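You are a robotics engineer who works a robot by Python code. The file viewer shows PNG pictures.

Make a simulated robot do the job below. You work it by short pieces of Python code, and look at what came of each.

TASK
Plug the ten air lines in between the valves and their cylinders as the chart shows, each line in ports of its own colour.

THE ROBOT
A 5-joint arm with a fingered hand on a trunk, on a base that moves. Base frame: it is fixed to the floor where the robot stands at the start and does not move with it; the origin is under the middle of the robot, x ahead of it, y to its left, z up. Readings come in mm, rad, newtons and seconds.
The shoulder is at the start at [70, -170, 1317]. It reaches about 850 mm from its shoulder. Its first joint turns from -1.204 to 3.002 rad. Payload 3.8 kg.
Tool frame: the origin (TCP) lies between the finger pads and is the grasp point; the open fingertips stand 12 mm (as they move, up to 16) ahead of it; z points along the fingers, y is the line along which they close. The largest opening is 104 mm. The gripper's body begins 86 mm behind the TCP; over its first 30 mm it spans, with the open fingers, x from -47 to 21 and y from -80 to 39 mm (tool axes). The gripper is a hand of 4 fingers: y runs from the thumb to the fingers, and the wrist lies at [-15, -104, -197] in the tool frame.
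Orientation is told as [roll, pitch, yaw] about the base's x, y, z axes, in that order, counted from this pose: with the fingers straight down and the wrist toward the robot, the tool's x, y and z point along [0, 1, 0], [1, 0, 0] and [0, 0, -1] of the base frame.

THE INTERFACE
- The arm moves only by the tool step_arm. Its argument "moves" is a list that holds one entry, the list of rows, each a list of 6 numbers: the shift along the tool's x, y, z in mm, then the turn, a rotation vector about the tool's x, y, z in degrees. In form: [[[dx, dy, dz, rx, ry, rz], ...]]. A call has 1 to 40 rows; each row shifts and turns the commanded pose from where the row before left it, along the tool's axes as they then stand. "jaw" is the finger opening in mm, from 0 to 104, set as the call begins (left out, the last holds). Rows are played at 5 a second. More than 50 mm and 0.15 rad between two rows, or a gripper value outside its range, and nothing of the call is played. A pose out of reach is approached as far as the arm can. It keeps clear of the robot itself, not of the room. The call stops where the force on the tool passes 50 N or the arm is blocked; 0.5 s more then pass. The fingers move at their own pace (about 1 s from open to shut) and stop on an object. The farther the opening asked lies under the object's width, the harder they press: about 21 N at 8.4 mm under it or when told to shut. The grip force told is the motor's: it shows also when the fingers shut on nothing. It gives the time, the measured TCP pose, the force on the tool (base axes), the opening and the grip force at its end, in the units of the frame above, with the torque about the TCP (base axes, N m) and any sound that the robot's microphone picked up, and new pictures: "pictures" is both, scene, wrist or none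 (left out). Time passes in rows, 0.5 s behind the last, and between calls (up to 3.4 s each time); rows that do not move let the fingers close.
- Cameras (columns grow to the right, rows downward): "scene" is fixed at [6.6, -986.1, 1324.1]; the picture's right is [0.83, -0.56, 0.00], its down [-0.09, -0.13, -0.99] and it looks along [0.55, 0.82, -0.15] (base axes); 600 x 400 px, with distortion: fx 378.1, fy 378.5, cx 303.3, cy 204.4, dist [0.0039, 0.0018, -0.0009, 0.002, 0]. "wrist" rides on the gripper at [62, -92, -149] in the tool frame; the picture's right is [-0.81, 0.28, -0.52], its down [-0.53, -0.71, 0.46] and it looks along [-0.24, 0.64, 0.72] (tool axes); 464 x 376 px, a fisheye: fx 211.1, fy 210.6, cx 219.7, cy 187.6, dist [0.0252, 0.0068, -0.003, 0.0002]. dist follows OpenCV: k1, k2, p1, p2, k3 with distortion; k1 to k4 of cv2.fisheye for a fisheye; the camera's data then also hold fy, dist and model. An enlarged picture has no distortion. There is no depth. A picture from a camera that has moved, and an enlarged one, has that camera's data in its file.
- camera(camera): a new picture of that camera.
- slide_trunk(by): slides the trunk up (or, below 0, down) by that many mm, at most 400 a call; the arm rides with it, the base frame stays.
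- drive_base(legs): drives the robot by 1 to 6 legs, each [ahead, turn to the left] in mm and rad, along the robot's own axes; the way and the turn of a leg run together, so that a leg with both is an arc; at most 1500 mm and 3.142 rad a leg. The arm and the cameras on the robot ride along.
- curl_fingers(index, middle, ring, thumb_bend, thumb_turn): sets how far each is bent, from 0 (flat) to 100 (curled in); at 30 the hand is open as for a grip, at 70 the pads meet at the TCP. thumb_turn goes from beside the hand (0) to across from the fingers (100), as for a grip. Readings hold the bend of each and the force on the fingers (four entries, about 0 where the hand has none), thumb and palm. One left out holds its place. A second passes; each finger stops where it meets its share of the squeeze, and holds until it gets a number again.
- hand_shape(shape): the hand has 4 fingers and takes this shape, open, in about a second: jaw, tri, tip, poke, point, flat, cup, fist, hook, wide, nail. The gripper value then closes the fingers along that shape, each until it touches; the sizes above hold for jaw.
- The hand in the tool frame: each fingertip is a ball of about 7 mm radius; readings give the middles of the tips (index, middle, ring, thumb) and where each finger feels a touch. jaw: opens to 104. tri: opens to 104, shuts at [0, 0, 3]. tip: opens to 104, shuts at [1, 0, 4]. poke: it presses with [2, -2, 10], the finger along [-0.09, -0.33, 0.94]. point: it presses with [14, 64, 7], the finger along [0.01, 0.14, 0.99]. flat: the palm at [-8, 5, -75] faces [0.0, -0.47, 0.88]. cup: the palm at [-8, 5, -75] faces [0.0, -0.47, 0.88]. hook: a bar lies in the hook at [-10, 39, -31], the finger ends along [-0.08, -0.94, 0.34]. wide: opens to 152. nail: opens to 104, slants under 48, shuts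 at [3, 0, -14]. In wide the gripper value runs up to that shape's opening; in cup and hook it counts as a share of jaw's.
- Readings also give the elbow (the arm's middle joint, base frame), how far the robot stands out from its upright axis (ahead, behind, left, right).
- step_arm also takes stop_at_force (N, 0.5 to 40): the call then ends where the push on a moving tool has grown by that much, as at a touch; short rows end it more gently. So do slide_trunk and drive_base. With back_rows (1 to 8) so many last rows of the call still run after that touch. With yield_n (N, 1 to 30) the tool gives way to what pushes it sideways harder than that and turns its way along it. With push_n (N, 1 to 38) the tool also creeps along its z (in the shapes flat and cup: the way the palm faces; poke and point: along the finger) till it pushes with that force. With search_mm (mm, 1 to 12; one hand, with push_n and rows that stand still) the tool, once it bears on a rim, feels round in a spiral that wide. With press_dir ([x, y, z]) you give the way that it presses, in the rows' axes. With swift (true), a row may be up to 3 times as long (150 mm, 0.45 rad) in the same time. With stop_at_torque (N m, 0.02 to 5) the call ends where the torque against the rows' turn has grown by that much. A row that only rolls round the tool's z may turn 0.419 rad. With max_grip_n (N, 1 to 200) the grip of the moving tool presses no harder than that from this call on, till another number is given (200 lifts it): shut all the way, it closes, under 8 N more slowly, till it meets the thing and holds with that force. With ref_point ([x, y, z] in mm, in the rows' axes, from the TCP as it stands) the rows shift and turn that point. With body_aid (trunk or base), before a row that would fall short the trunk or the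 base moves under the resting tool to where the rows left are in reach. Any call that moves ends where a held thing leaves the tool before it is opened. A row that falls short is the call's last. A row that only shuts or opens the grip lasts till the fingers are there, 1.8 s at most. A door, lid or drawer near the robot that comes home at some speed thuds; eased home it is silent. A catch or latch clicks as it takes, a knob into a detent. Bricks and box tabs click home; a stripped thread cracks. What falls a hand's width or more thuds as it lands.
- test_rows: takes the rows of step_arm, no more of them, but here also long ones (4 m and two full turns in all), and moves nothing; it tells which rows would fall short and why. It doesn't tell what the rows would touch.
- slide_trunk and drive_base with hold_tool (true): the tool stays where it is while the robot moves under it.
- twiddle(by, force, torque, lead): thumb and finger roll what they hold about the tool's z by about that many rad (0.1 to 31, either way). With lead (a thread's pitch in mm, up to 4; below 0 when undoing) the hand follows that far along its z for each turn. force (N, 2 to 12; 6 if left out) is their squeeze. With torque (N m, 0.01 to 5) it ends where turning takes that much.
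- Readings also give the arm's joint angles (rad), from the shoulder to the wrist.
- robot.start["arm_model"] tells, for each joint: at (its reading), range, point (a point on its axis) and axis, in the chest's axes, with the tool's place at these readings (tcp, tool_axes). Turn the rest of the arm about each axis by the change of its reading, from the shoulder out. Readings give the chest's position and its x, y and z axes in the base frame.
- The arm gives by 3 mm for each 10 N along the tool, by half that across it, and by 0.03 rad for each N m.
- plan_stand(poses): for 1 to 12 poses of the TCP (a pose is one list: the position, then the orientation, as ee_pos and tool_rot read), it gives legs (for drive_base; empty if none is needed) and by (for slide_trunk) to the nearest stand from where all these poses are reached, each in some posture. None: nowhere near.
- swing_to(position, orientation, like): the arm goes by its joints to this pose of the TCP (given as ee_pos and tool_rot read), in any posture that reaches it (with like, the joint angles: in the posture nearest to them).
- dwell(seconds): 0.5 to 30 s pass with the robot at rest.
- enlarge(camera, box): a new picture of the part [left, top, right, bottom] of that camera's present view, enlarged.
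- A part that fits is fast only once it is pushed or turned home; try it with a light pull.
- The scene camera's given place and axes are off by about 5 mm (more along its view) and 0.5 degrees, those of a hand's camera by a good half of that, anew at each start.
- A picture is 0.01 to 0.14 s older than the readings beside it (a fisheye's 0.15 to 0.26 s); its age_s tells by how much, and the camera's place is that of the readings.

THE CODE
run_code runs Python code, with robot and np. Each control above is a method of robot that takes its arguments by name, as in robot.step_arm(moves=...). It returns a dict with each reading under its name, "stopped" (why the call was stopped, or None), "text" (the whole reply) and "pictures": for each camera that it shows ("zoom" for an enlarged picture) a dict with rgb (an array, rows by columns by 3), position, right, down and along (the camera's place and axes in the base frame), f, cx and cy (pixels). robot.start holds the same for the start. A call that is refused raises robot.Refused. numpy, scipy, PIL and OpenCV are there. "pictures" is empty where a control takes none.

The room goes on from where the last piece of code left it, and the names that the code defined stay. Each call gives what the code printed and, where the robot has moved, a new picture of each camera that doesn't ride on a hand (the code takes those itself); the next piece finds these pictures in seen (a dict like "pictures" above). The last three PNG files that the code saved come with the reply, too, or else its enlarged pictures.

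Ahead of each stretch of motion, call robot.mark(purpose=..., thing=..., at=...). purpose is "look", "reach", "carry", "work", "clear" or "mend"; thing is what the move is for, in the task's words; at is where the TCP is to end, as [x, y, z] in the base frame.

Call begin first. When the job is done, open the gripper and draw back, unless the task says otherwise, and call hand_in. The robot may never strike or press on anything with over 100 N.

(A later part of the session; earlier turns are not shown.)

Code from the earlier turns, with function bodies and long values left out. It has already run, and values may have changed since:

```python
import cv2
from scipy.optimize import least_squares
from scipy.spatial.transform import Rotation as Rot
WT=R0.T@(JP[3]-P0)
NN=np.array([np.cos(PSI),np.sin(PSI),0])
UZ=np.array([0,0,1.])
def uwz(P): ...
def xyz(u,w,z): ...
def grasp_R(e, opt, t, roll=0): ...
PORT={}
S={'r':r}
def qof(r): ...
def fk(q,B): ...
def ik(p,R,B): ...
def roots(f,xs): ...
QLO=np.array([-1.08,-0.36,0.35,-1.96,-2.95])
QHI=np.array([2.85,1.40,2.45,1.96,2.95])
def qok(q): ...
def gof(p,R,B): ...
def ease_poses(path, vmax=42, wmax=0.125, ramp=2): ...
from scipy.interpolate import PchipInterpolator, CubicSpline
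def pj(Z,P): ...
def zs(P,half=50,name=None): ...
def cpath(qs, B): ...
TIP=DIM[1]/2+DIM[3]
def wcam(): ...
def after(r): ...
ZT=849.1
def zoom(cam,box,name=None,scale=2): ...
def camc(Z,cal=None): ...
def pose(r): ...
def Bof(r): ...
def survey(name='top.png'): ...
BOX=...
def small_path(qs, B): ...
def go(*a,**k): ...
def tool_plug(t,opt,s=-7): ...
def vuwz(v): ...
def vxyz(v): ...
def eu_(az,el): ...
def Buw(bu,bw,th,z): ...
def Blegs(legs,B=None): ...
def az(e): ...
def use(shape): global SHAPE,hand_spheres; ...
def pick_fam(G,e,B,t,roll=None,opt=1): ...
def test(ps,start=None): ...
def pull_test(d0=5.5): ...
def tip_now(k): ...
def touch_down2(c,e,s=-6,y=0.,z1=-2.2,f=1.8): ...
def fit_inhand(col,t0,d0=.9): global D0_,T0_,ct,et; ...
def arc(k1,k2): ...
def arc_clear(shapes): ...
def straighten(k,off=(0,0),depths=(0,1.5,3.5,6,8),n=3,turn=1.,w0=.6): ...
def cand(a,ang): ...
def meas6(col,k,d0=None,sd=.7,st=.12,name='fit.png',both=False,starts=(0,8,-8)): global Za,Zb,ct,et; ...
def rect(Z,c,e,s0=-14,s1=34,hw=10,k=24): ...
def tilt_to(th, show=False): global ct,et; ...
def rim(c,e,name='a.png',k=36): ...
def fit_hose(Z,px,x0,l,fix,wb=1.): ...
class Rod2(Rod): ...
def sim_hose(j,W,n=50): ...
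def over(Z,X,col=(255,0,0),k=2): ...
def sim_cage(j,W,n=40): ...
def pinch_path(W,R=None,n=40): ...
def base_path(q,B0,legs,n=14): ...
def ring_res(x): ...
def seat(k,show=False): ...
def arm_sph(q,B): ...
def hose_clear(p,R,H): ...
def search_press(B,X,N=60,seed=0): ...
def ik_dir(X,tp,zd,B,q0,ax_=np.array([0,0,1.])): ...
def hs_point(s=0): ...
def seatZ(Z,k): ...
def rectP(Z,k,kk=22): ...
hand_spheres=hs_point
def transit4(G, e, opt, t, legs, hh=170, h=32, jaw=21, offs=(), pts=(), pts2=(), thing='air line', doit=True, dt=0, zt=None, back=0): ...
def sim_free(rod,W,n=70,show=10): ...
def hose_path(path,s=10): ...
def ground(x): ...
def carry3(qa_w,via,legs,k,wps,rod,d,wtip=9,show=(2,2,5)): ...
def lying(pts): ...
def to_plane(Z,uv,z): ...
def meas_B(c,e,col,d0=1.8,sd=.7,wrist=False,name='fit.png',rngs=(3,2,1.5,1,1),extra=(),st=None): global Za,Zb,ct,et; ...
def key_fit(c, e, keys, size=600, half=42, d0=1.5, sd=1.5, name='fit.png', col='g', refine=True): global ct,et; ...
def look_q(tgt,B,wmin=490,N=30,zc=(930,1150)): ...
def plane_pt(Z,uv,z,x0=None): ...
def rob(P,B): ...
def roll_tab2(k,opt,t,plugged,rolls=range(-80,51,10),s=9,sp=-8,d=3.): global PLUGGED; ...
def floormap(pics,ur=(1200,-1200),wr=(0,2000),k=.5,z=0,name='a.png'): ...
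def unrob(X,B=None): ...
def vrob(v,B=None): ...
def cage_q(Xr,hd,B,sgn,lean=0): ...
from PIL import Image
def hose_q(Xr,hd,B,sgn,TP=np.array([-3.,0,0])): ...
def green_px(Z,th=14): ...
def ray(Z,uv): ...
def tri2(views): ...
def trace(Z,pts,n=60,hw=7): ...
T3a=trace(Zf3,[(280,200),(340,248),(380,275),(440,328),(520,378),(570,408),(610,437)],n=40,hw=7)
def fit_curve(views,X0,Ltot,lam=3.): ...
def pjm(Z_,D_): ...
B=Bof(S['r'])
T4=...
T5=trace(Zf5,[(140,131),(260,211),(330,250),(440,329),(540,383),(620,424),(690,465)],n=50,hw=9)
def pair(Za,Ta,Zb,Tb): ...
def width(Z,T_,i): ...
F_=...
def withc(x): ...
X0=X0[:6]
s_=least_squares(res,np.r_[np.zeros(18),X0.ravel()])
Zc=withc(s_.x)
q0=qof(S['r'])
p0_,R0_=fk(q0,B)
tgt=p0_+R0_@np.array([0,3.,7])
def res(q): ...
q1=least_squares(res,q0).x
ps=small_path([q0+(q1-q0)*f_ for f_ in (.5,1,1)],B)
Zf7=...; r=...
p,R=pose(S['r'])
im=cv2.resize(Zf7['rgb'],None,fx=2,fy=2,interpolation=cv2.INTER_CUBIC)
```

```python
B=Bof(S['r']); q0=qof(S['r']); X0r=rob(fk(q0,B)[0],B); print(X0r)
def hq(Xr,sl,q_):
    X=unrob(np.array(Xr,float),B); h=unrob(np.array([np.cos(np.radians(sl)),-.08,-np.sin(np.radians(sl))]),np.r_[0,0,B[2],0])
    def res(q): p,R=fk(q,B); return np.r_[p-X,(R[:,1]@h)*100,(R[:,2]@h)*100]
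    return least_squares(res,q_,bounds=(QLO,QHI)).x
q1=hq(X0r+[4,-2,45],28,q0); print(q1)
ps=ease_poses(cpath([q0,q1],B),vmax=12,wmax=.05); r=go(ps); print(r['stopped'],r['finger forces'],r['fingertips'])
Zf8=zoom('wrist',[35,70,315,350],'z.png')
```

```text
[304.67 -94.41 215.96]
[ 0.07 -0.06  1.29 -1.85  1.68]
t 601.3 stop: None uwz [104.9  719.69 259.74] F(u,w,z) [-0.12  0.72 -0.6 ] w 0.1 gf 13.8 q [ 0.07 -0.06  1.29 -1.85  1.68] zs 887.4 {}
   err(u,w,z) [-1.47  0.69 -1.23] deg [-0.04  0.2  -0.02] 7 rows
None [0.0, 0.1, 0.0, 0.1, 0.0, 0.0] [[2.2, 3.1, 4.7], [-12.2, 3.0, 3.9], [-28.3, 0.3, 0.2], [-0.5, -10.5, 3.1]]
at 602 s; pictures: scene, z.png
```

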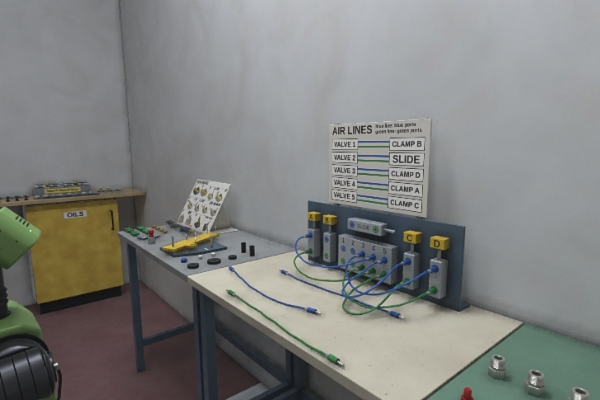

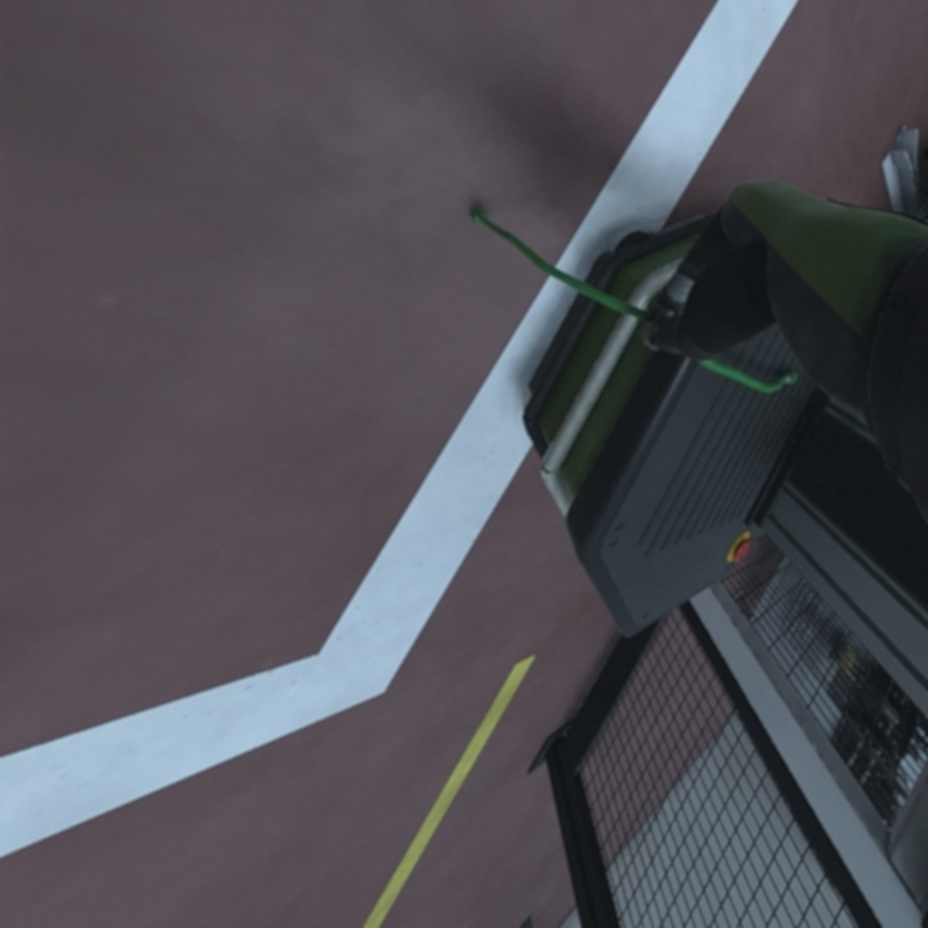

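```python
q0=qof(S['r']); X0r=rob(fk(q0,B)[0],B)
qa=hq(X0r+[2,0,55],15,q0); qb=hq(X0r+[6,0,125],3,qa); print(qa,qb)
ps=ease_poses(cpath([q0,qa,qb],B),vmax=16,wmax=.06); print(len(ps),test(ps)[:60])
r=go(ps); print(r['stopped'],r['finger forces'],r['fingertips'])
Image.fromarray(robot.camera(camera='wrist')['pictures']['wrist']['rgb']).resize((928,752)).save('w.png')
```

```text
[-0.1  -0.07  1.73 -1.88  1.66] [-0.21 -0.09  2.08 -1.91  1.64]
11 every row is in reach
fingertips at the last pose, as now be
t 608.6 stop: None uwz [106.9  713.16 384.03] F(u,w,z) [-0.23 -0.28 -0.8 ] w 0.1 gf 13.9 q [-0.22 -0.09  2.09 -1.91  1.64] zs 887.4 {}
   err(u,w,z) [ 0.69  0.23 -1.32] deg [ 0.28 -0.26 -0.21] 11 rows
None [0.0, 0.1, 0.1, 0.0, 0.1, 0.0] [[2.2, 3.1, 4.7], [-12.2, 3.0, 3.9], [-28.3, 0.3, 0.2], [-0.5, -10.5, 3.1]]
at 609 s; pictures: scene, w.png
```

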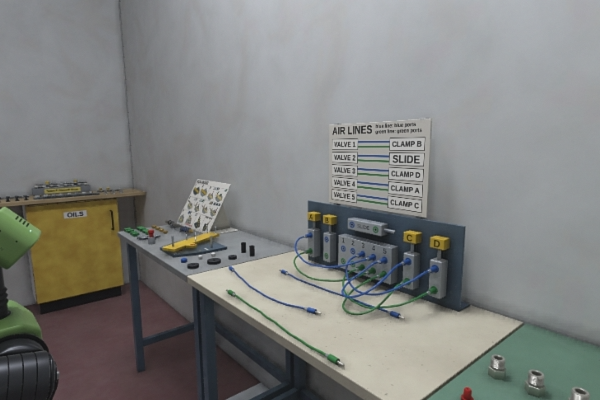

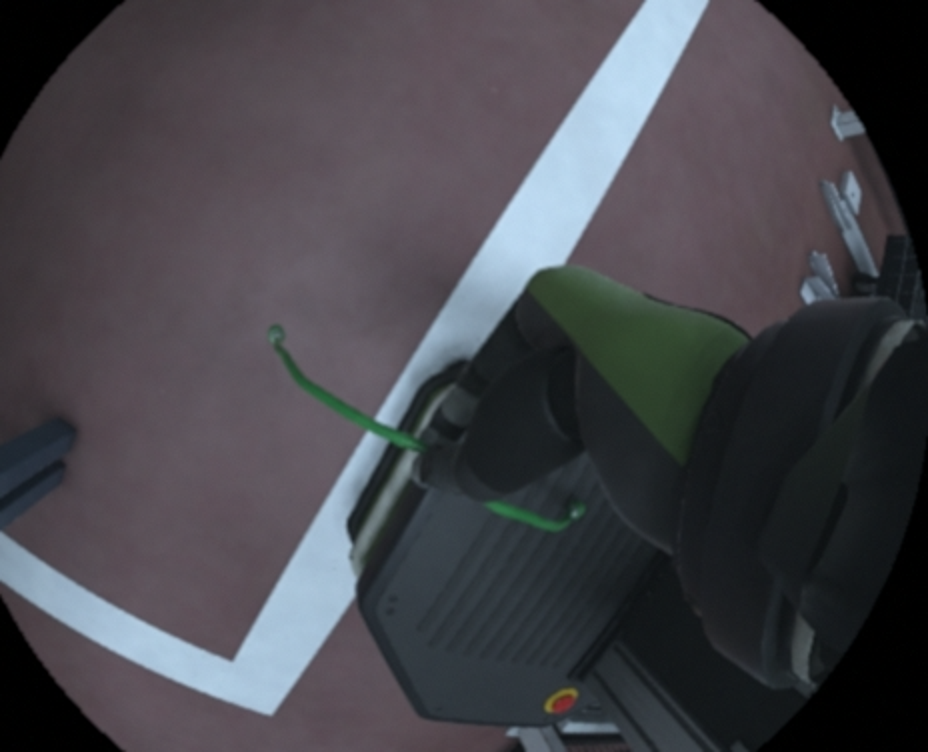

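```python
robot.mark(purpose='mend',thing='fallen green air line',at=[float(v) for v in xyz(50,343,866)])
r=after(robot.slide_trunk(by=400)); print(r['stopped'],r['finger forces'])
Image.fromarray(S['r']['W']['rgb']).resize((928,752)).save('w.png')
```

```text
t 614.1 stop: None uwz [105.48 713.85 785.94] F(u,w,z) [-0.04 -0.4  -0.8 ] w 0.1 gf 14.7 q [-0.22 -0.09  2.09 -1.91  1.64] zs 1285.3 {}
   B [-178.507, 4.168, 0.162, 1284.279]
None [0.0, 0.0, 0.0, 0.0, 0.0, 0.1]
at 615 s; pictures: scene, w.png
```

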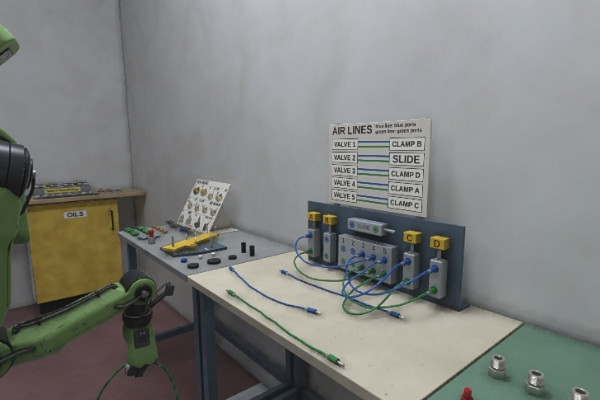

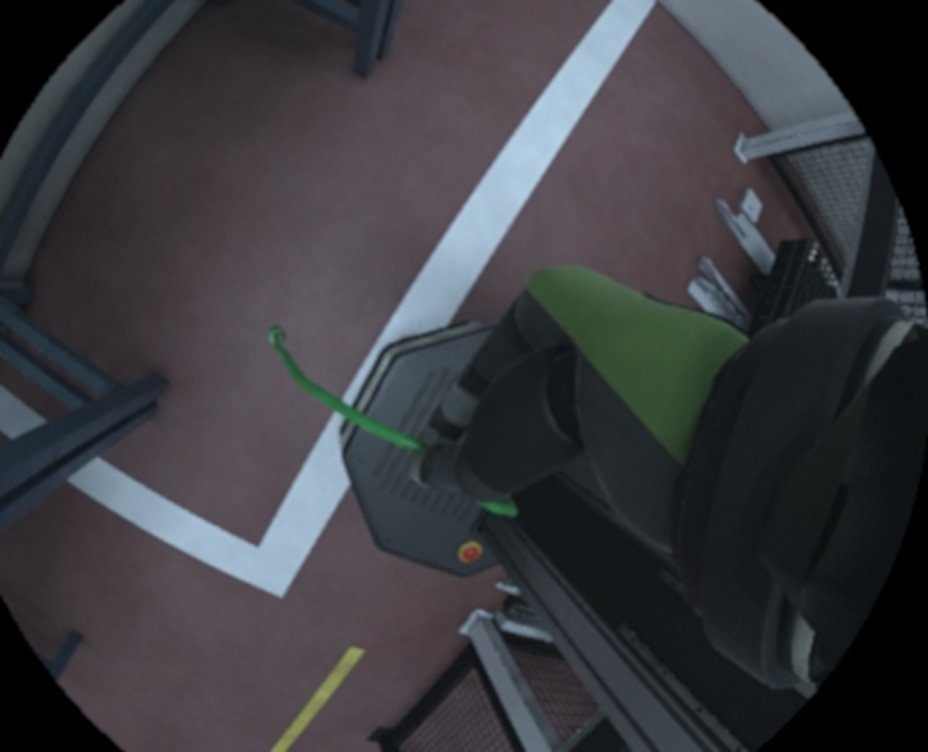

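```python
Zs=survey()
```

```text
at 616 s; pictures: top.png
```

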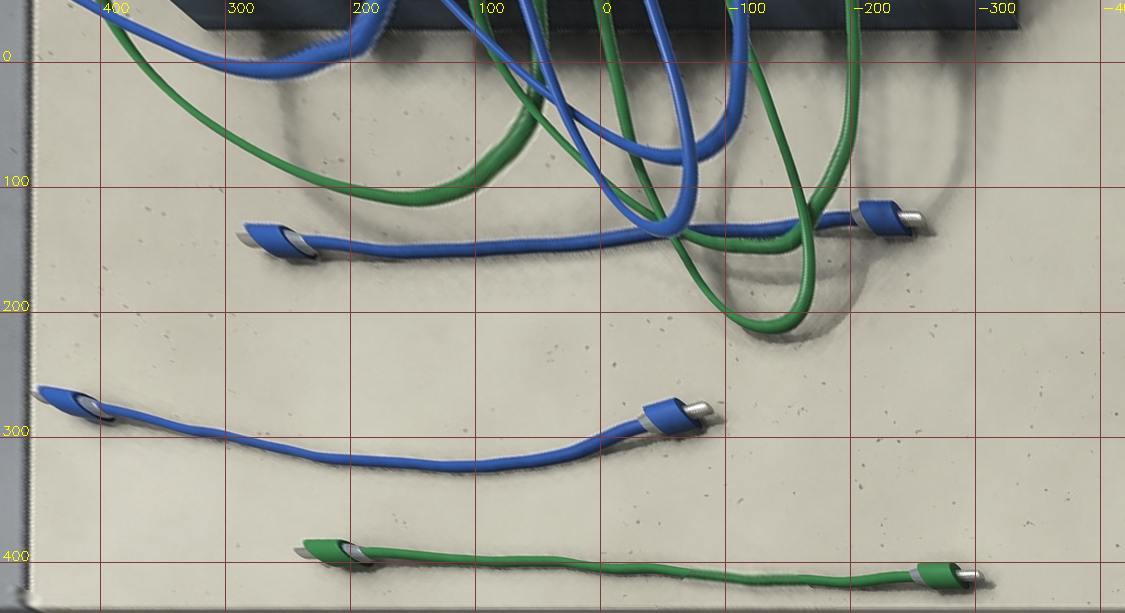

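```python
def tool_at(k,w,opt,t,ro,sp=-7,d=3.):
    R_=grasp_R(NN,opt,np.radians(t),np.radians(ro)); a,b=tool_plug(t,opt,sp); a=a+d*np.array([-b[2]*np.sign(b[0]),0,abs(b[0])])
    return xyz(PORT[k][0],w,PORT[k][1])-R_@(a+b*TIP),R_
def stands(k,opt,t,ro,zss=(1250,1350,1450),ths=range(-90,111,15),bws=(700,800,900)):
    p_,R_=tool_at(k,-12,opt,t,ro)
    print(k,'A' if opt>0 else 'B',t,ro,'wrist',np.round(uwz(p_+R_@WT)),'z',np.round(vuwz(R_[:,2]),2))
    for zz in zss:
        for bw in bws:
            o=[]
            for th in ths:
                for bu in roots(lambda u:gof(p_,R_,Buw(u,bw,th,zz)),np.arange(-700,1001,50.)):
                    q=ik(p_,R_,Buw(bu,bw,th,zz))[0]
                    if qok(q) and q[2]>.5 and q[1]>-.12: o.append(f'{th}:u{bu:.0f}({q[1]:.1f},{q[2]:.1f},{q[3]:.1f},{q[4]:.1f})')
            print('  ',zz,bw,' '.join(o))
stands('2g',1,16,-41)
```

```text
2g A 16 -41 wrist [239.  93. 970.] z [-0.63 -0.28 -0.73]
   1250 700 
   1250 800 75:u241(1.1,0.8,-1.7,2.2) 90:u73(1.1,0.6,-1.8,2.3)
   1250 900 
   1350 700 75:u243(0.9,1.0,-1.8,2.5)
   1350 800 
   1350 900 
   1450 700 
   1450 800 
   1450 900
at 616 s; pictures: none, as the robot has not moved
```

```python
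use('nail')
H=hand_spheres(9); print(np.round(H,1).tolist()); print(BOX)
for t_ in (14,18,25): roll_tab2('2g',1,t_,[],rolls=range(-60,31,5))
for t_ in (14,18,25): roll_tab2('1g',1,t_,['2g'],rolls=range(-60,31,10))
```

```text
[[3.0, 9.5, -13.9, 7.0], [4.0, 27.2, -15.3, 7.5], [4.5, 34.9, -25.5, 7.2], [5.0, 42.4, -35.5, 7.8], [8.0, 36.0, -58.0, 9.5], [12.0, 29.0, -80.0, 11.0], [3.0, -11.5, -15.0, 7.8], [3.0, -33.7, -21.0, 8.6], [3.0, -40.0, -38.0, 9.5], [3.0, -46.4, -55.0, 12.0], [3.0, -45.0, -80.0, 18.0], [-9.0, -4.0, -47.0, 7.0], [-11.0, 4.0, -31.0, 8.0], [-12.0, 19.0, -32.0, 8.0], [-14.0, 32.0, -33.0, 9.0], [-25.0, -7.0, -55.0, 7.0], [-27.0, 1.0, -39.0, 8.0], [-30.0, 15.0, -39.0, 8.0], [-33.0, 28.0, -39.0, 9.0], [-35.0, 29.0, -60.0, 9.5], [-36.0, 28.0, -85.0, 11.0], [-30.0, 0.0, -92.0, 17.0], [-30.0, -30.0, -105.0, 17.0], [5.0, 0.0, -92.0, 17.0], [-13.0, -40.0, -112.0, 34.0], [-15.0, -70.0, -152.0, 36.0], [-15.0, -104.0, -197.0, 48.0], [65.0, -100.0, -158.0, 20.0], [38.0, -92.0, -160.0, 14.0]]
[(-120, 120, 882, 1004, 0), (-72, 72, 1026, 1068, 0), (-125, -70, 1041, 1054, -12), (-330, 330, 800, 1420, -37), (250, 290, 885, 995, 0), (160, 200, 885, 995, 0), (-200, -160, 885, 995, 0), (-290, -250, 885, 995, 0), (245, 295, 1025, 1062, 0), (155, 205, 1025, 1062, 0), (-205, -155, 1025, 1062, 0), (-295, -245, 1025, 1062, 0), (263, 277, 990, 1030, -12), (173, 187, 990, 1030, -12), (-187, -173, 990, 1030, -12), (-277, -263, 990, 1030, -12)]
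2g A 14 [] -60:-3(27)/0(26)T8 -55:-3(27)/3(26) -50:-1(27)/9(26) -45:2(27)/4(26) -40:4(27)/6(26) -35:-2(27)/10(3) -30:-9(27)/7(3) -25:-7(27)/4(3) -20:-16(27)/2(3) -15:-25(27)/2(3) -10:-25(27)/3(3) -5:-24(27)/-2(4) 0:-10(27)/-7(4) 5:6(27)/-10(4) 10:12(27)/-9(4) 15:12(27)/-6(4) 20:5(27)/-8(5) 25:4(27)/-9(3) 30:5(27)/-11(3)
2g A 18 [] -60:-3(27)/9(27)T5 -55:-3(27)/10(27) -50:-1(27)/19(27) -45:2(27)/17(26) -40:6(27)/14(3) -35:-0(27)/10(3) -30:-7(27)/7(3) -25:-5(27)/4(3) -20:-14(27)/2(3) -15:-14(27)/2(3) -10:-14(27)/3(4) -5:-14(27)/-2(4) 0:-8(27)/-7(4) 5:7(27)/-10(4) 10:12(1)/-9(4) 15:12(1)/-6(5) 20:7(27)/-9(5) 25:6(27)/-10(3) 30:7(27)/-12(3)
2g A 25 [] -60:9(27)/9(27)T0 -55:10(27)/10(27) -50:10(27)/19(27) -45:12(27)/18(3) -40:12(1)/14(3) -35:12(27)/10(3) -30:8(27)/7(3) -25:9(27)/4(3) -20:5(27)/2(3) -15:5(27)/2(3) -10:5(27)/3(4) -5:5(27)/-2(4) 0:7(27)/-6(4) 5:12(1)/-8(4) 10:12(1)/-6(4) 15:12(1)/-5(2) 20:12(1)/-7(3) 25:12(1)/-10(3) 30:12(1)/-12(3)
1g A 14 ['2g'] -60:-25(27)/-18(28)T8 -50:-25(27)/-1(27) -40:-25(27)/-20(27) -30:-22(27)/-1(27) -20:-13(27)/11(1) -10:-7(27)/7(1) 0:-18(27)/4(2) 10:-3(27)/-2(2) 20:12(27)/-6(2) 30:12(27)/-11(3)
1g A 18 ['2g'] -60:-14(27)/-17(28)T5 -50:-14(27)/0(27) -40:-14(27)/-21(27) -30:-14(27)/-0(27) -20:-12(27)/11(1) -10:-6(27)/7(1) 0:-13(27)/4(2) 10:-0(27)/-2(2) 20:12(1)/-6(2) 30:12(1)/-12(3)
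1g A 25 ['2g'] -60:5(27)/-15(27)T0 -50:5(27)/1(27) -40:5(27)/-21(27) -30:5(27)/0(27) -20:6(27)/11(1) -10:8(27)/7(1) 0:5(27)/4(2) 10:12(27)/-2(2) 20:12(1)/-7(3) 30:12(1)/-12(3)
at 616 s; pictures: none, as the robot has not moved
```

```python
stands('2g',1,18,-38,zss=(1200,1250,1300,1350),ths=range(45,101,10),bws=(700,760,820))
for Bx in ((243,740,75,1300),(330,760,60,1300),(150,760,82,1280)):
    B_=Buw(*Bx); print(Bx)
    for u_,w_ in ((385,215),(300,225),(207,395),(262,143),(425,272)):
        o=[]
        for a_ in (-30,0,30):
            f_=pick_fam(xyz(u_,w_,857),vxyz(eu_(a_,0)),B_,17); o.append(f'az{a_}: '+(f'yaw {f_[0][0]:.0f} q {np.round(f_[0][1],1).tolist()}' if f_ else '-'))
        print('   ',u_,w_,' | '.join(o))
```

```text
2g A 18 -38 wrist [234.  99. 978.] z [-0.59 -0.31 -0.75]
   1200 700 45:u467(1.2,1.4,-1.7,2.2) 45:u688(1.2,0.6,-0.9,2.1)
   1200 760 55:u388(1.2,1.2,-1.7,2.2)
   1200 820 65:u343(1.2,0.9,-1.6,2.1) 75:u190(1.2,0.9,-1.8,2.2) 85:u80(1.1,0.8,-1.9,2.2) 95:u2(1.2,0.5,-1.8,2.2)
   1250 700 55:u365(1.1,1.4,-1.9,2.3)
   1250 760 65:u287(1.1,1.2,-1.8,2.3)
   1250 820 75:u251(1.1,0.7,-1.6,2.2) 85:u127(1.1,0.6,-1.7,2.3)
   1300 700 55:u470(1.1,1.1,-1.5,2.4) 55:u574(1.1,0.7,-1.1,2.4) 65:u284(1.0,1.3,-1.9,2.4)
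   1300 760 65:u384(1.1,0.9,-1.5,2.4) 65:u479(1.1,0.5,-1.2,2.4) 75:u207(1.0,1.0,-1.8,2.4) 85:u86(1.0,0.9,-1.9,2.4)
   1300 820 
   1350 700 65:u389(1.0,1.0,-1.6,2.5) 75:u213(0.9,1.1,-1.9,2.5)
   1350 760 85:u157(0.9,0.6,-1.6,2.4)
   1350 820 
(243, 740, 75, 1300)
    385 215 az-30: yaw 9 q [-0.5, 0.8, 2.1, -1.5, 2.1] | az0: yaw 9 q [-0.8, 1.2, 2.1, -0.9, 2.2] | az30: yaw -21 q [-0.8, 1.2, 2.1, -0.9, 2.2]
    300 225 az-30: yaw 9 q [-0.9, 1.2, 2.2, -1.3, 2.6] | az0: yaw -21 q [-0.9, 1.2, 2.2, -1.3, 2.6] | az30: -
    207 395 az-30: - | az0: - | az30: -
    262 143 az-30: - | az0: - | az30: -
    425 272 az-30: - | az0: yaw 13 q [-0.6, 0.9, 2.2, -1.1, 1.7] | az30: yaw -17 q [-0.6, 0.9, 2.2, -1.1, 1.7]
(330, 760, 60, 1300)
    385 215 az-30: yaw 11 q [-0.4, 0.8, 2.1, -1.3, 1.8] | az0: yaw -19 q [-0.4, 0.8, 2.1, -1.3, 1.8] | az30: -
    300 225 az-30: yaw 8 q [-0.8, 1.1, 2.1, -1.2, 2.3] | az0: yaw -22 q [-0.8, 1.1, 2.1, -1.2, 2.3] | az30: -
    207 395 az-30: - | az0: - | az30: -
    262 143 az-30: - | az0: - | az30: -
    425 272 az-30: yaw 31 q [-0.5, 0.7, 2.2, -1.2, 1.5] | az0: yaw 1 q [-0.5, 0.7, 2.2, -1.2, 1.5] | az30: yaw -29 q [-0.5, 0.7, 2.2, -1.2, 1.5]
(150, 760, 82, 1280)
    385 215 az-30: yaw -9 q [-0.2, 0.7, 1.9, -1.8, 2.2] | az0: yaw -39 q [-0.2, 0.7, 1.9, -1.8, 2.2] | az30: -
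    300 225 az-30: - | az0: - | az30: -
    207 395 az-30: - | az0: - | az30: -
    262 143 az-30: - | az0: - | az30: -
    425 272 az-30: yaw 28 q [-0.3, 0.7, 2.1, -1.5, 1.8] | az0: yaw -2 q [-0.3, 0.7, 2.1, -1.5, 1.8] | az30: yaw -32 q [-0.3, 0.7, 2.1, -1.5, 1.8]
at 616 s; pictures: none, as the robot has not moved
```

```python
B=Bof(S['r']); q0=qof(S['r'])
def lay_q(X,az_,B,q_,wz=8.):
    # TCP at X (uwz), tool x level and along azimuth az_
    h=vxyz(eu_(az_,0)); hi=QHI.copy(); lo=QLO.copy(); lo[1]=-.14; lo[3]=-1.9
    def res(q): p,R=fk(q,B); return np.r_[p-xyz(*X),(R[:,0]@UZ)*200,np.cross(R[:,0],h)[2]*40]
    q=least_squares(res,np.clip(q_,lo+.02,hi-.02),bounds=(lo,hi)).x; p,R=fk(q,B); print('  ',np.round(uwz(p)),'x',np.round(vuwz(R[:,0]),2),'z',np.round(vuwz(R[:,2]),2),q); return q
print(vuwz(pose(S['r'])[1][:,0]))
qa=lay_q((85,640,930),-62,B,q0); qb=lay_q((70,530,1075),-30,B,qa); qc=lay_q((70,410,1120),-5,B,qb)
B1=Blegs([(175,0)]); print(uwz(fk(qc,B1)[0]))
for z_ in (1060,960,866): qd=lay_q((90,235,z_),-4,B1,qc)
path=cpath([q0,qa,qb,qc],B)
for p_,R_ in path[::10]+[path[-1]]: print(np.round(uwz(p_)),'front plug',np.round(uwz(p_+R_[:,0]*150-UZ*230)),'slope',round(float(np.degrees(np.arcsin(R_[2,0])))),'z',np.round(vuwz(R_[:,2]),2))
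```

```text
[-0.03 -1.   -0.05]
   [ 78. 632. 921.] x [-0.93 -0.37  0.01] z [ 0.32 -0.81 -0.5 ] [-0.17 -0.14  2.45 -1.9   2.76]
   [  73.  518. 1069.] x [-0.98 -0.22  0.01] z [ 0.21 -0.97 -0.14] [ 0.22 -0.12  2.45 -1.9   2.95]
   [  75.  411. 1121.] x [-1.    0.01  0.03] z [ 0.02 -0.43  0.9 ] [ 0.16 -0.14  1.62  0.27  2.95]
[  83.88  236.74 1120.54]
   [  93.  236. 1061.] x [-1.    0.01  0.03] z [ 0.02 -0.42  0.91] [ 0.17 -0.14  1.39  0.51  2.95]
   [ 96. 237. 961.] x [-0.99 -0.09  0.05] z [ 0.1  -0.89  0.45] [ 0.02 -0.14  1.7  -0.33  2.95]
   [ 90. 235. 866.] x [-0.97 -0.25  0.01] z [ 0.21 -0.84 -0.5 ] [ 0.38 -0.07  1.56 -1.55  2.95]
[105. 714. 786.] front plug [100. 564. 548.] slope -3 z [ 0.67  0.01 -0.74]
[101. 679. 830.] front plug [ 37. 544. 607.] slope 3 z [ 0.63 -0.33 -0.7 ]
[ 92. 655. 874.] front plug [-16. 551. 655.] slope 4 z [ 0.51 -0.6  -0.62]
[ 83. 640. 906.] front plug [-48. 567. 683.] slope 3 z [ 0.39 -0.75 -0.54]
[ 78. 629. 922.] front plug [-62. 575. 693.] slope 0 z [ 0.31 -0.81 -0.49]
[ 75. 588. 964.] front plug [-68. 545. 734.] slope 0 z [ 0.26 -0.88 -0.39]
[  73.  539. 1030.] front plug [-72. 504. 802.] slope 1 z [ 0.23 -0.95 -0.23]
[  73.  518. 1069.] front plug [-74. 486. 841.] slope 1 z [ 0.21 -0.97 -0.14]
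[  73.  499. 1074.] front plug [-73. 468. 848.] slope 1 z [ 0.2  -0.98 -0.08]
[  75.  452. 1091.] front plug [-72. 426. 867.] slope 2 z [ 0.18 -0.98  0.12]
[  77.  404. 1112.] front plug [-72. 385. 891.] slope 3 z [ 0.14 -0.91  0.4 ]
[  77.  384. 1126.] front plug [-73. 376. 905.] slope 3 z [ 0.08 -0.71  0.7 ]
[  75.  411. 1121.] front plug [-75. 413. 895.] slope 2 z [ 0.02 -0.43  0.9 ]
at 616 s; pictures: none, as the robot has not moved
```

```python
def lay_q(X,az_,B,q_):
    h=vxyz(eu_(az_,0)); hi=QHI.copy(); lo=QLO.copy(); lo[1]=-.14; lo[3]=-1.9
    def res(q): p,R=fk(q,B); return np.r_[p-xyz(*X),(R[:,0]@UZ)*100,(R[:,0]-h)*60,(R[:,2]+UZ)*10]
    q=least_squares(res,np.clip(q_,lo+.02,hi-.02),bounds=(lo,hi)).x; p,R=fk(q,B); print('  ',np.round(uwz(p)),'x',np.round(vuwz(R[:,0]),2),'z',np.round(vuwz(R[:,2]),2),q); return q
qa=lay_q((65,640,815),-42,B,np.r_[q0[:4],.8]); qb=lay_q((60,540,950),-8,B,np.r_[qa[:4],.1]); qb2=lay_q((65,470,1080),-4,B,qb); qc=lay_q((70,405,1122),-4,B,qb2)
B1=Blegs([(175,0)]); print(uwz(fk(qc,B1)[0]))
for z_ in (1060,960,866): qd=lay_q((90,235,z_),-4,B1,qc)
path=cpath([q0,qa,qb,qb2,qc],B)
for p_,R_ in path[::10]+[path[-1]]: print(np.round(uwz(p_)),'plugs',np.round(uwz(p_+R_[:,0]*150-UZ*230)),np.round(uwz(p_-R_[:,0]*150-UZ*230)),'slope',round(float(np.degrees(np.arcsin(R_[2,0])))),'z',np.round(vuwz(R_[:,2]),2))
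```

```text
[ 64. 640. 813.] x [ 0.75 -0.66  0.05] z [ 0.39  0.38 -0.84] [ 0.03  0.01  1.96 -1.9   0.78]
   [ 58. 540. 950.] x [ 1.   -0.05  0.05] z [ 0.06  0.14 -0.99] [ 0.29  0.    2.12 -1.9   0.11]
   [  64.  470. 1080.] x [1.   0.03 0.03] z [ 0.04 -0.16 -0.99] [ 0.56 -0.01  2.15 -1.9   0.03]
   [  69.  405. 1122.] x [1.   0.03 0.03] z [ 0.04 -0.1  -0.99] [ 0.81 -0.01  1.84 -1.9   0.04]
[  78.12  230.05 1121.9 ]
   [  89.  235. 1060.] x [1.   0.03 0.05] z [ 0.04  0.08 -1.  ] [ 0.77 -0.03  1.69 -1.9   0.05]
   [ 90. 235. 960.] x [ 1.   -0.06  0.03] z [ 0.05  0.52 -0.85] [ 0.91 -0.02  1.06 -1.87  0.13]
   [ 90. 235. 866.] x [ 1.   -0.06  0.03] z [ 0.05  0.52 -0.85] [ 0.84 -0.02  0.86 -1.6   0.13]
[105. 714. 786.] plugs [100. 564. 548.] [111. 864. 563.] slope -3 z [ 0.67  0.01 -0.74]
[ 90. 691. 787.] plugs [135. 548. 556.] [ 44. 834. 558.] slope 0 z [ 0.6   0.2  -0.77]
[ 73. 666. 795.] plugs [158. 543. 569.] [-12. 790. 562.] slope 1 z [ 0.5   0.32 -0.81]
[ 64. 640. 813.] plugs [176. 541. 591.] [-48. 739. 576.] slope 3 z [ 0.39  0.38 -0.84]
[ 62. 613. 840.] plugs [193. 541. 623.] [-69. 686. 598.] slope 5 z [ 0.29  0.38 -0.88]
[ 60. 588. 874.] plugs [203. 544. 658.] [-83. 632. 631.] slope 5 z [ 0.19  0.32 -0.93]
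[ 58. 564. 912.] plugs [206. 544. 692.] [-90. 585. 671.] slope 4 z [ 0.1   0.24 -0.97]
[ 58. 540. 949.] plugs [208. 533. 727.] [-91. 548. 711.] slope 3 z [ 0.06  0.14 -0.99]
[ 60. 515. 988.] plugs [210. 514. 764.] [-90. 517. 752.] slope 2 z [ 0.04  0.04 -1.  ]
[  62.  491. 1033.] plugs [212. 494. 808.] [-88. 488. 798.] slope 2 z [ 0.03 -0.06 -1.  ]
[  64.  469. 1083.] plugs [214. 473. 857.] [-86. 464. 848.] slope 2 z [ 0.04 -0.17 -0.99]
[  66.  438. 1111.] plugs [216. 443. 886.] [-84. 433. 877.] slope 2 z [ 0.04 -0.17 -0.98]
[  69.  405. 1122.] plugs [219. 409. 897.] [-81. 400. 887.] slope 2 z [ 0.04 -0.1  -0.99]
at 616 s; pictures: none, as the robot has not moved
```

```python
qb=lay_q((60,555,950),-8,B,qb); qb2=lay_q((65,492,1085),-4,B,qb2); qc=lay_q((70,420,1125),-4,B,qc)
path=cpath([q0,qa,qb,qb2,qc],B); ps=ease_poses(path,vmax=26,wmax=.085,ramp=3); print(len(ps),test(ps)[:40])
r=go(ps); print(r['stopped'],r['finger forces'])
Image.fromarray(robot.camera(camera='wrist')['pictures']['wrist']['rgb']).resize((928,752)).save('w.png')
Zh=zs(pose(r)[0]-UZ*110,110,'z.png')
```

```text
[ 58. 555. 950.] x [ 1.   -0.04  0.05] z [ 0.06  0.12 -0.99] [ 0.24  0.    2.18 -1.9   0.11]
   [  64.  492. 1085.] x [1.   0.04 0.03] z [ 0.04 -0.22 -0.97] [ 0.5  -0.01  2.27 -1.9   0.03]
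   [  69.  420. 1125.] x [1.   0.04 0.03] z [ 0.04 -0.16 -0.99] [ 0.76 -0.01  1.95 -1.9   0.03]
33 every row is in reach
fingertips at the 
t 623.5 stop: None uwz [  70.01  418.58 1124.52] F(u,w,z) [-0.65  0.47 -0.4 ] w 0.1 gf 14.1 q [ 0.75 -0.01  1.96 -1.9   0.03] zs 1285.2 {}
   err(u,w,z) [ 1.19 -1.22 -0.38] deg [-0.09 -0.32  0.23] 33 rows
None [0.0, 0.0, 0.1, 0.0, 0.1, 0.1]
at 625 s; pictures: scene, w.png, z.png
```

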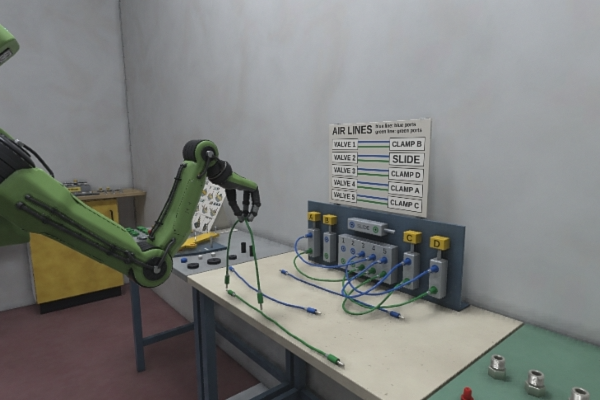

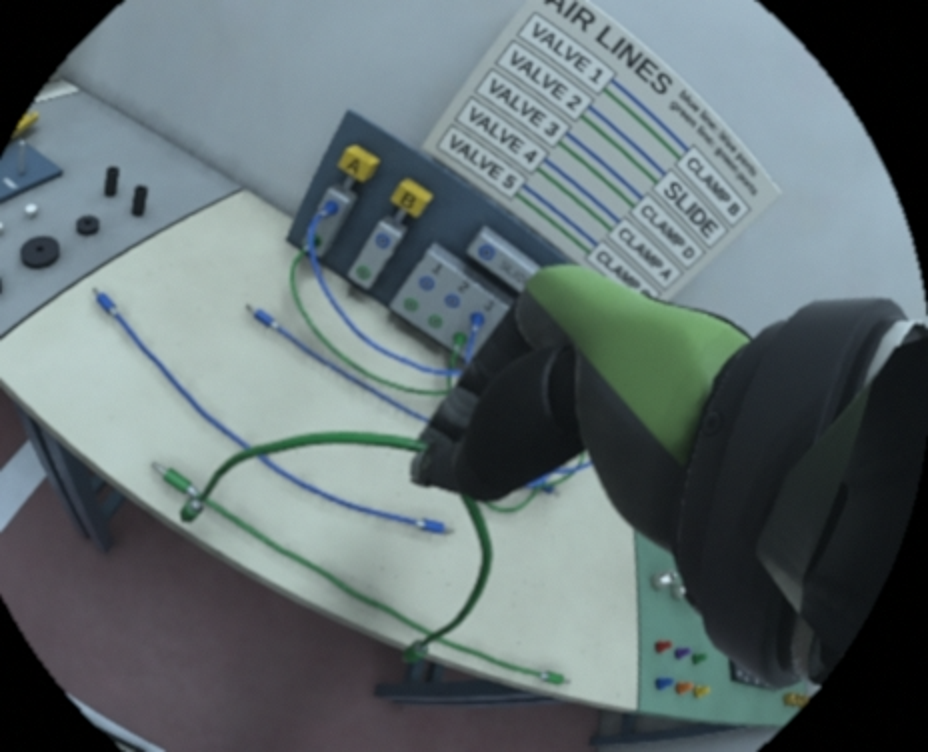

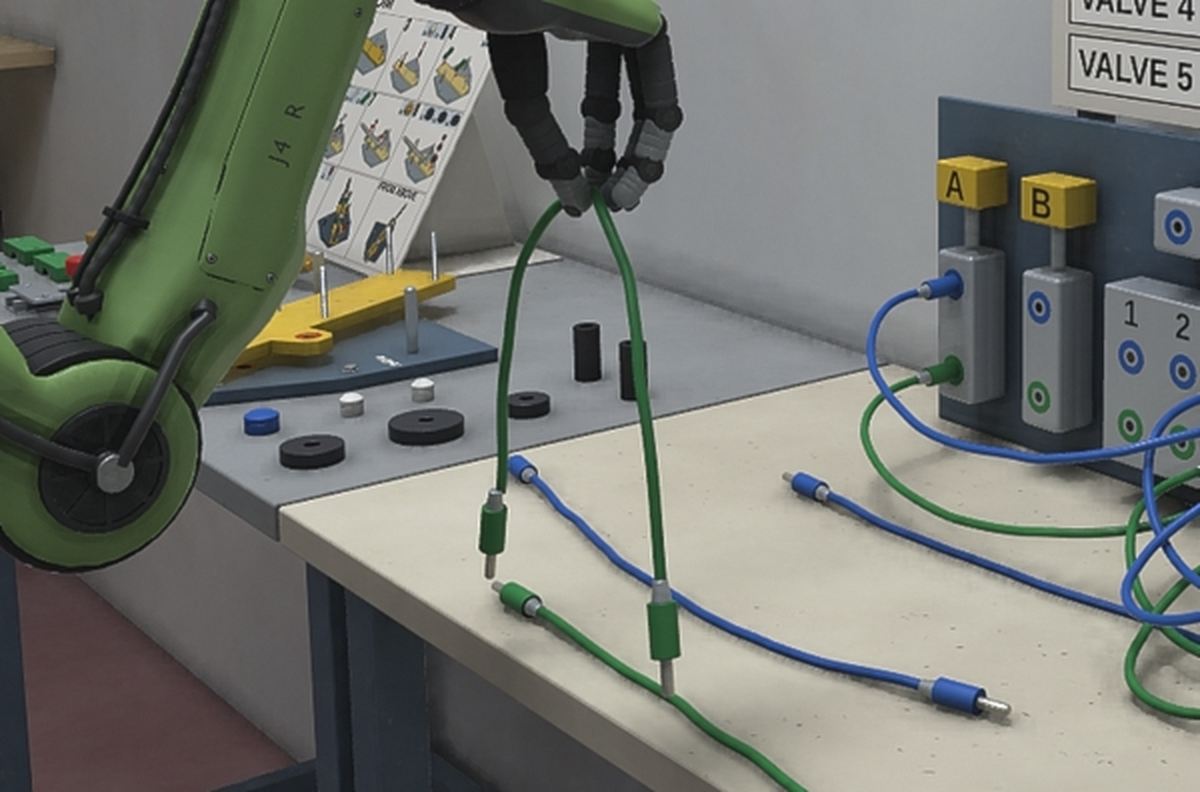

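```python
Zw=zoom('wrist',[80,190,260,370],'z2.png')
def tri3(views):
    A_=np.zeros((3,3)); b_=np.zeros(3); L_=[]
    for Z_,uv in views:
        o,d=ray(Z_,np.array(uv,float)); M_=np.eye(3)-np.outer(d,d); A_+=M_; b_+=M_@o; L_.append((o,M_))
    X=np.linalg.solve(A_,b_); return X,max(np.linalg.norm(M_@(X-o)) for o,M_ in L_)
Wc=wcam()
for a_,b_ in (((492,528),(190,511)),((663,630),(416,652))):
    X,e_=tri3([(Zh,np.array(a_)/2),(Wc,np.array(b_)/2)]); print(uwz(X),e_)
class Free:
    def __init__(s,x,EI=2.4e6,W=300.,mu=.6):
        s.l=np.r_[17.7,13,24.,np.full(24,433/24),24.,13,17.7]; n=s.n=len(s.l)+1; s.x=x.copy(); s.mu=mu
        s.m=np.r_[W*.1,W*.3,W*.4,9+W*.2,np.full(23,18.),9+W*.2,W*.4,W*.3,W*.1]; s.r=np.r_[3,7,7,5,np.full(23,3.),5,7,7,3]; D=np.zeros((n-2,n)); k=np.zeros(n-2)
        for i in range(1,n-1):
            D[i-1,i-1]=1/s.l[i-1]; D[i-1,i]=-1/s.l[i-1]-1/s.l[i]; D[i-1,i+1]=1/s.l[i]; k[i-1]=EI/18*(30 if i in (1,2,n-2,n-3) else 2 if i in (3,n-4) else 1)
        s.K=np.kron(D.T@(D*k[:,None]),np.eye(3)); s.N=np.zeros(n)
    def step(s,p,R,it=30,top=-62,slide=False,cage=True,yaw=True):
        x0=s.x.copy(); x=s.x.copy(); n=s.n; ks=3e4; kc=2e3
        for _ in range(it):
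            g=(s.K@x.ravel()).reshape(n,3); H=s.K.copy(); g[:,2]+=s.m; d=np.diff(x,axis=0); L=np.linalg.norm(d,axis=1); t=d/L[:,None]; T=ks*(L-s.l)
            g[1:]+=T[:,None]*t; g[:-1]-=T[:,None]*t
            for i in range(n-1):
                tt=np.outer(t[i],t[i]); A=ks*tt+max(T[i],0)/L[i]*(np.eye(3)-tt); a=slice(3*i,3*i+3); b=slice(3*i+3,3*i+6); H[a,a]+=A; H[b,b]+=A; H[a,b]-=A; H[b,a]-=A
            pen=ZT+s.r-x[:,2]; on=(pen>0); Nn=kc*pen*on; g[:,2]-=Nn; dx=x-x0; dx[:,2]=0; wf=s.mu*s.N/np.sqrt((dx**2).sum(1)+.04); g+=wf[:,None]*dx
            H[np.diag_indices(3*n)]+=np.stack([wf,wf,kc*on+2*(pen>-1)],1).ravel()+.1
            if cage:
                Lc=(x-p)@R; j=15 if not slide else int(np.argmin(np.abs(Lc[:,0]+3)+.3*np.abs(Lc[:,1])+.2*np.abs(Lc[:,2]+30)))
                for jj in (j,j+1):
                    l_=Lc[jj]; cons=[]
                    if jj==j: cons+=[(np.array([0,0,1.]),-3),(np.array([0,0,-1.]),-top),(np.array([0,-.87,.5]),1)]
                    cons+=[(np.array([0,.87,.5]),1),(np.array([0,1.,0]),22),(np.array([0,-1.,0]),28)] if jj==j or yaw else []
                    for nv,b_ in cons:
                        v=l_@nv-b_
                        if v>0: w_=R@nv; g[jj]+=300*v*w_; H[3*jj:3*jj+3,3*jj:3*jj+3]+=300*np.outer(w_,w_)
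                if not slide: w_=R[:,0]; g[j]+=20*(Lc[j,0]+3)*w_; H[3*j:3*j+3,3*j:3*j+3]+=20*np.outer(w_,w_)
            dd=np.linalg.solve(H,-g.ravel()); dd*=min(1,6/abs(dd).max()); x=x+dd.reshape(n,3); s.N=.7*s.N+.3*np.minimum(Nn,1500); x[:,2]=np.maximum(x[:,2],ZT+s.r-.6)
        s.x=x
def Ruw(az_,lean=0): ex=eu_(az_,0); z=-UZ*np.cos(np.radians(lean))+np.cross(UZ,ex)*np.sin(np.radians(lean)); return np.stack([ex,np.cross(ex,z),z],1)
def hang(p,az_,**k):
    a=np.r_[0,np.cumsum(np.r_[17.7,13,24.,np.full(24,433/24),24.,13,17.7])]; a-=a[-1]/2; th=np.clip(np.abs(a)/70,0,1.5); ex=eu_(az_,0)
    X=np.array([p+ex*(-np.sign(a_)*(70*np.sin(t_)+max(abs(a_)-105,0)*.07))-UZ*(70*(1-np.cos(t_))+max(abs(a_)-105,0)) for a_,t_ in zip(a,th)]); f=Free(X,**k)
    for _ in range(4): f.step(p,Ruw(az_))
    return f
for EI in (1.6e6,2.4e6,3.5e6): f=hang(np.array([70,418,1124.]),0,EI=EI); print(EI,f.x[2],f.x[-3],f.x[0])
```

```text
[170.02 431.4  917.72] 1.83705276820072
[-41.98 455.57 932.71] 0.8094474317828096
1600000.0 [153.11 419.68 916.88] [-19.11 414.53 916.88] [155.76 419.76 886.29]
2400000.0 [174.38 417.54 926.7 ] [-40.38 416.67 926.7 ] [179.57 417.56 896.44]
3500000.0 [197.34 417.43 939.15] [-63.34 417.3  939.15] [205.97 417.43 909.69]
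at 628 s; pictures: z2.png
```

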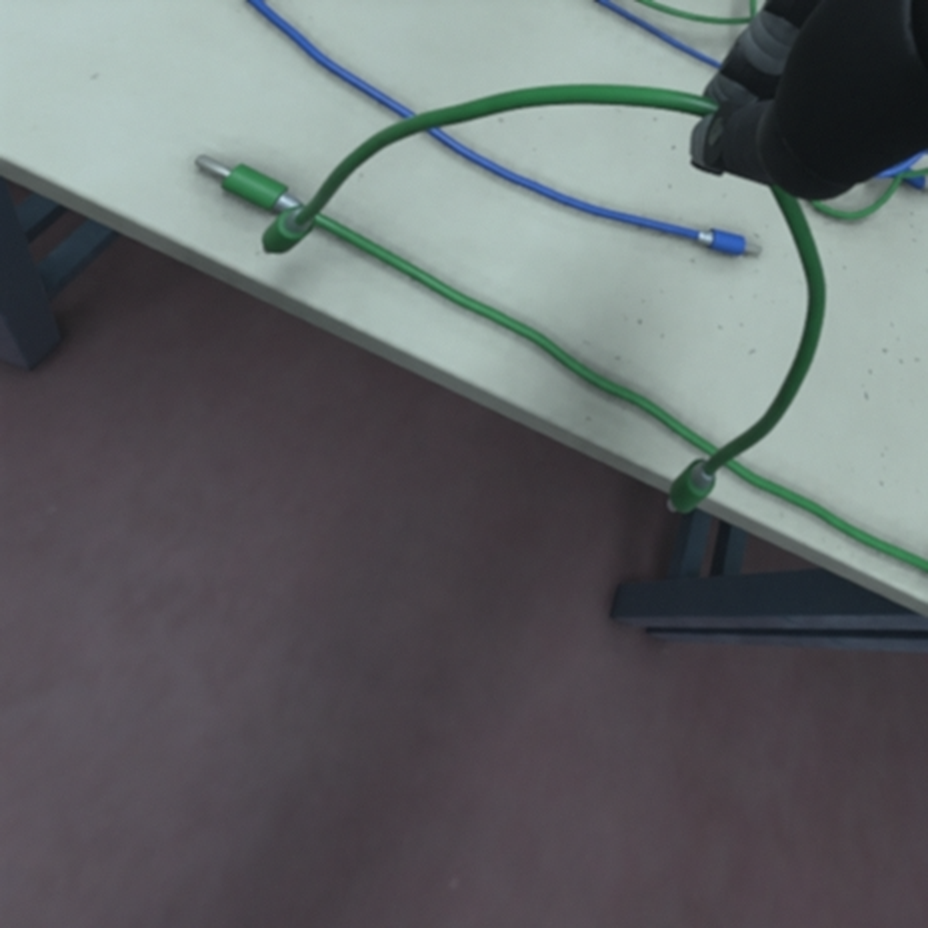

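```python
def draw_runs(runs,name='sim.png'):
    ims=[]
    for lab,sh in runs:
        im=np.full((430,460,3),255,np.uint8); cv2.putText(im,lab,(4,14),0,.45,(0,0,0),1)
        T=lambda u,w:(int((480-u)*.55),int(w*.55)+15); Tz=lambda u,z:(int((480-u)*.55),int(425-(z-849)*.55))
        cv2.line(im,T(455,430),T(-400,430),(0,0,0)); cv2.line(im,T(455,430),T(455,0),(0,0,0))
        for ln,col in (([(440,266),(300,300),(200,318),(100,323),(20,310),(-85,277)],(0,0,255)),([(285,140),(150,150),(-250,125)],(0,0,255)),([(240,392),(-300,412)],(0,160,0)),([(-50,130),(-100,200),(-140,214),(-170,170)],(0,160,0))):
            cv2.polylines(im,[np.array([T(*p_) for p_ in ln])],False,col,1)
        for i,x in enumerate(sh):
            col=(200,200,200) if i<len(sh)-1 else (255,0,0)
            cv2.polylines(im,[np.array([T(*p_[:2]) for p_ in x])],False,col,1+(i==len(sh)-1)); cv2.polylines(im,[np.array([Tz(p_[0],p_[2]) for p_ in x])],False,col,1)
        ims.append(im)
    while len(ims)%3: ims.append(np.full_like(ims[0],255))
    Image.fromarray(np.vstack([np.hstack(ims[i:i+3]) for i in range(0,len(ims),3)])).save(name)
def lay_sim(K,n=50,mu=.6,slide=False,yaw=True):
    K=np.array(K,float); f=hang(K[0,:3],K[0,3],mu=mu); f.x[:,1]+=np.abs(np.linspace(-1,1,f.n))**2*np.linspace(3,8,f.n); d=np.r_[0,np.cumsum(np.linalg.norm(np.diff(K,axis=0),axis=1))]; g_=PchipInterpolator(d/d[-1],K); sh=[]
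    for i,s_ in enumerate(np.linspace(0,1,n)):
        k_=g_(s_); f.step(k_[:3]+[0,.7*np.sin(i),0],Ruw(k_[3]),slide=slide,yaw=yaw,it=24)
        if i%7==0: sh.append(f.x.copy())
    for _ in range(8): f.step(k_[:3],Ruw(0),cage=False)
    sh.append(f.x.copy()); return sh
import time; t0=time.time(); runs=[]
for mu in (.4,.6,1.):
    runs.append((f'down mu{mu}',lay_sim([(130,230,1085,0),(130,230,866,0)],mu=mu)))
for mu in (.4,.6,1.):
    runs.append((f'down slide mu{mu}',lay_sim([(130,230,1085,0),(130,230,866,0)],mu=mu,slide=True)))
draw_runs(runs); print(time.time()-t0)
```

```text
12.465951919555664
at 628 s; pictures: sim.png
```

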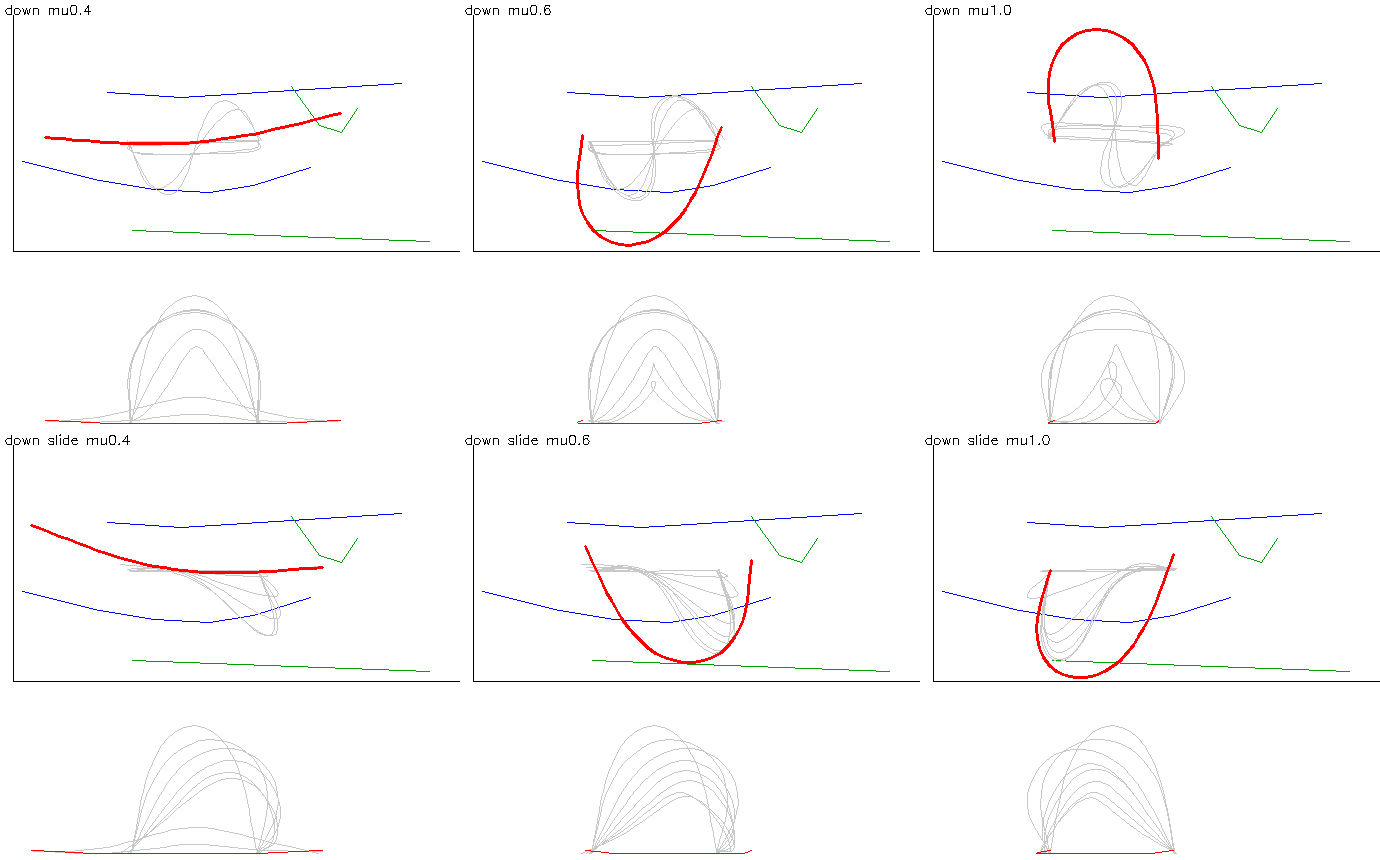

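```python
runs=[]
K=[(170,230,1088,0),(90,230,1050,0),(10,230,985,0),(0,230,930,0),(70,230,890,0),(160,230,872,0)]
for sl_ in (False,True):
  for mu in (.4,.6,1.):
    runs.append((f'J mu{mu} slide{sl_}',lay_sim(K,mu=mu,slide=sl_,n=70)))
draw_runs(runs)
```

```text
at 628 s; pictures: sim.png
```

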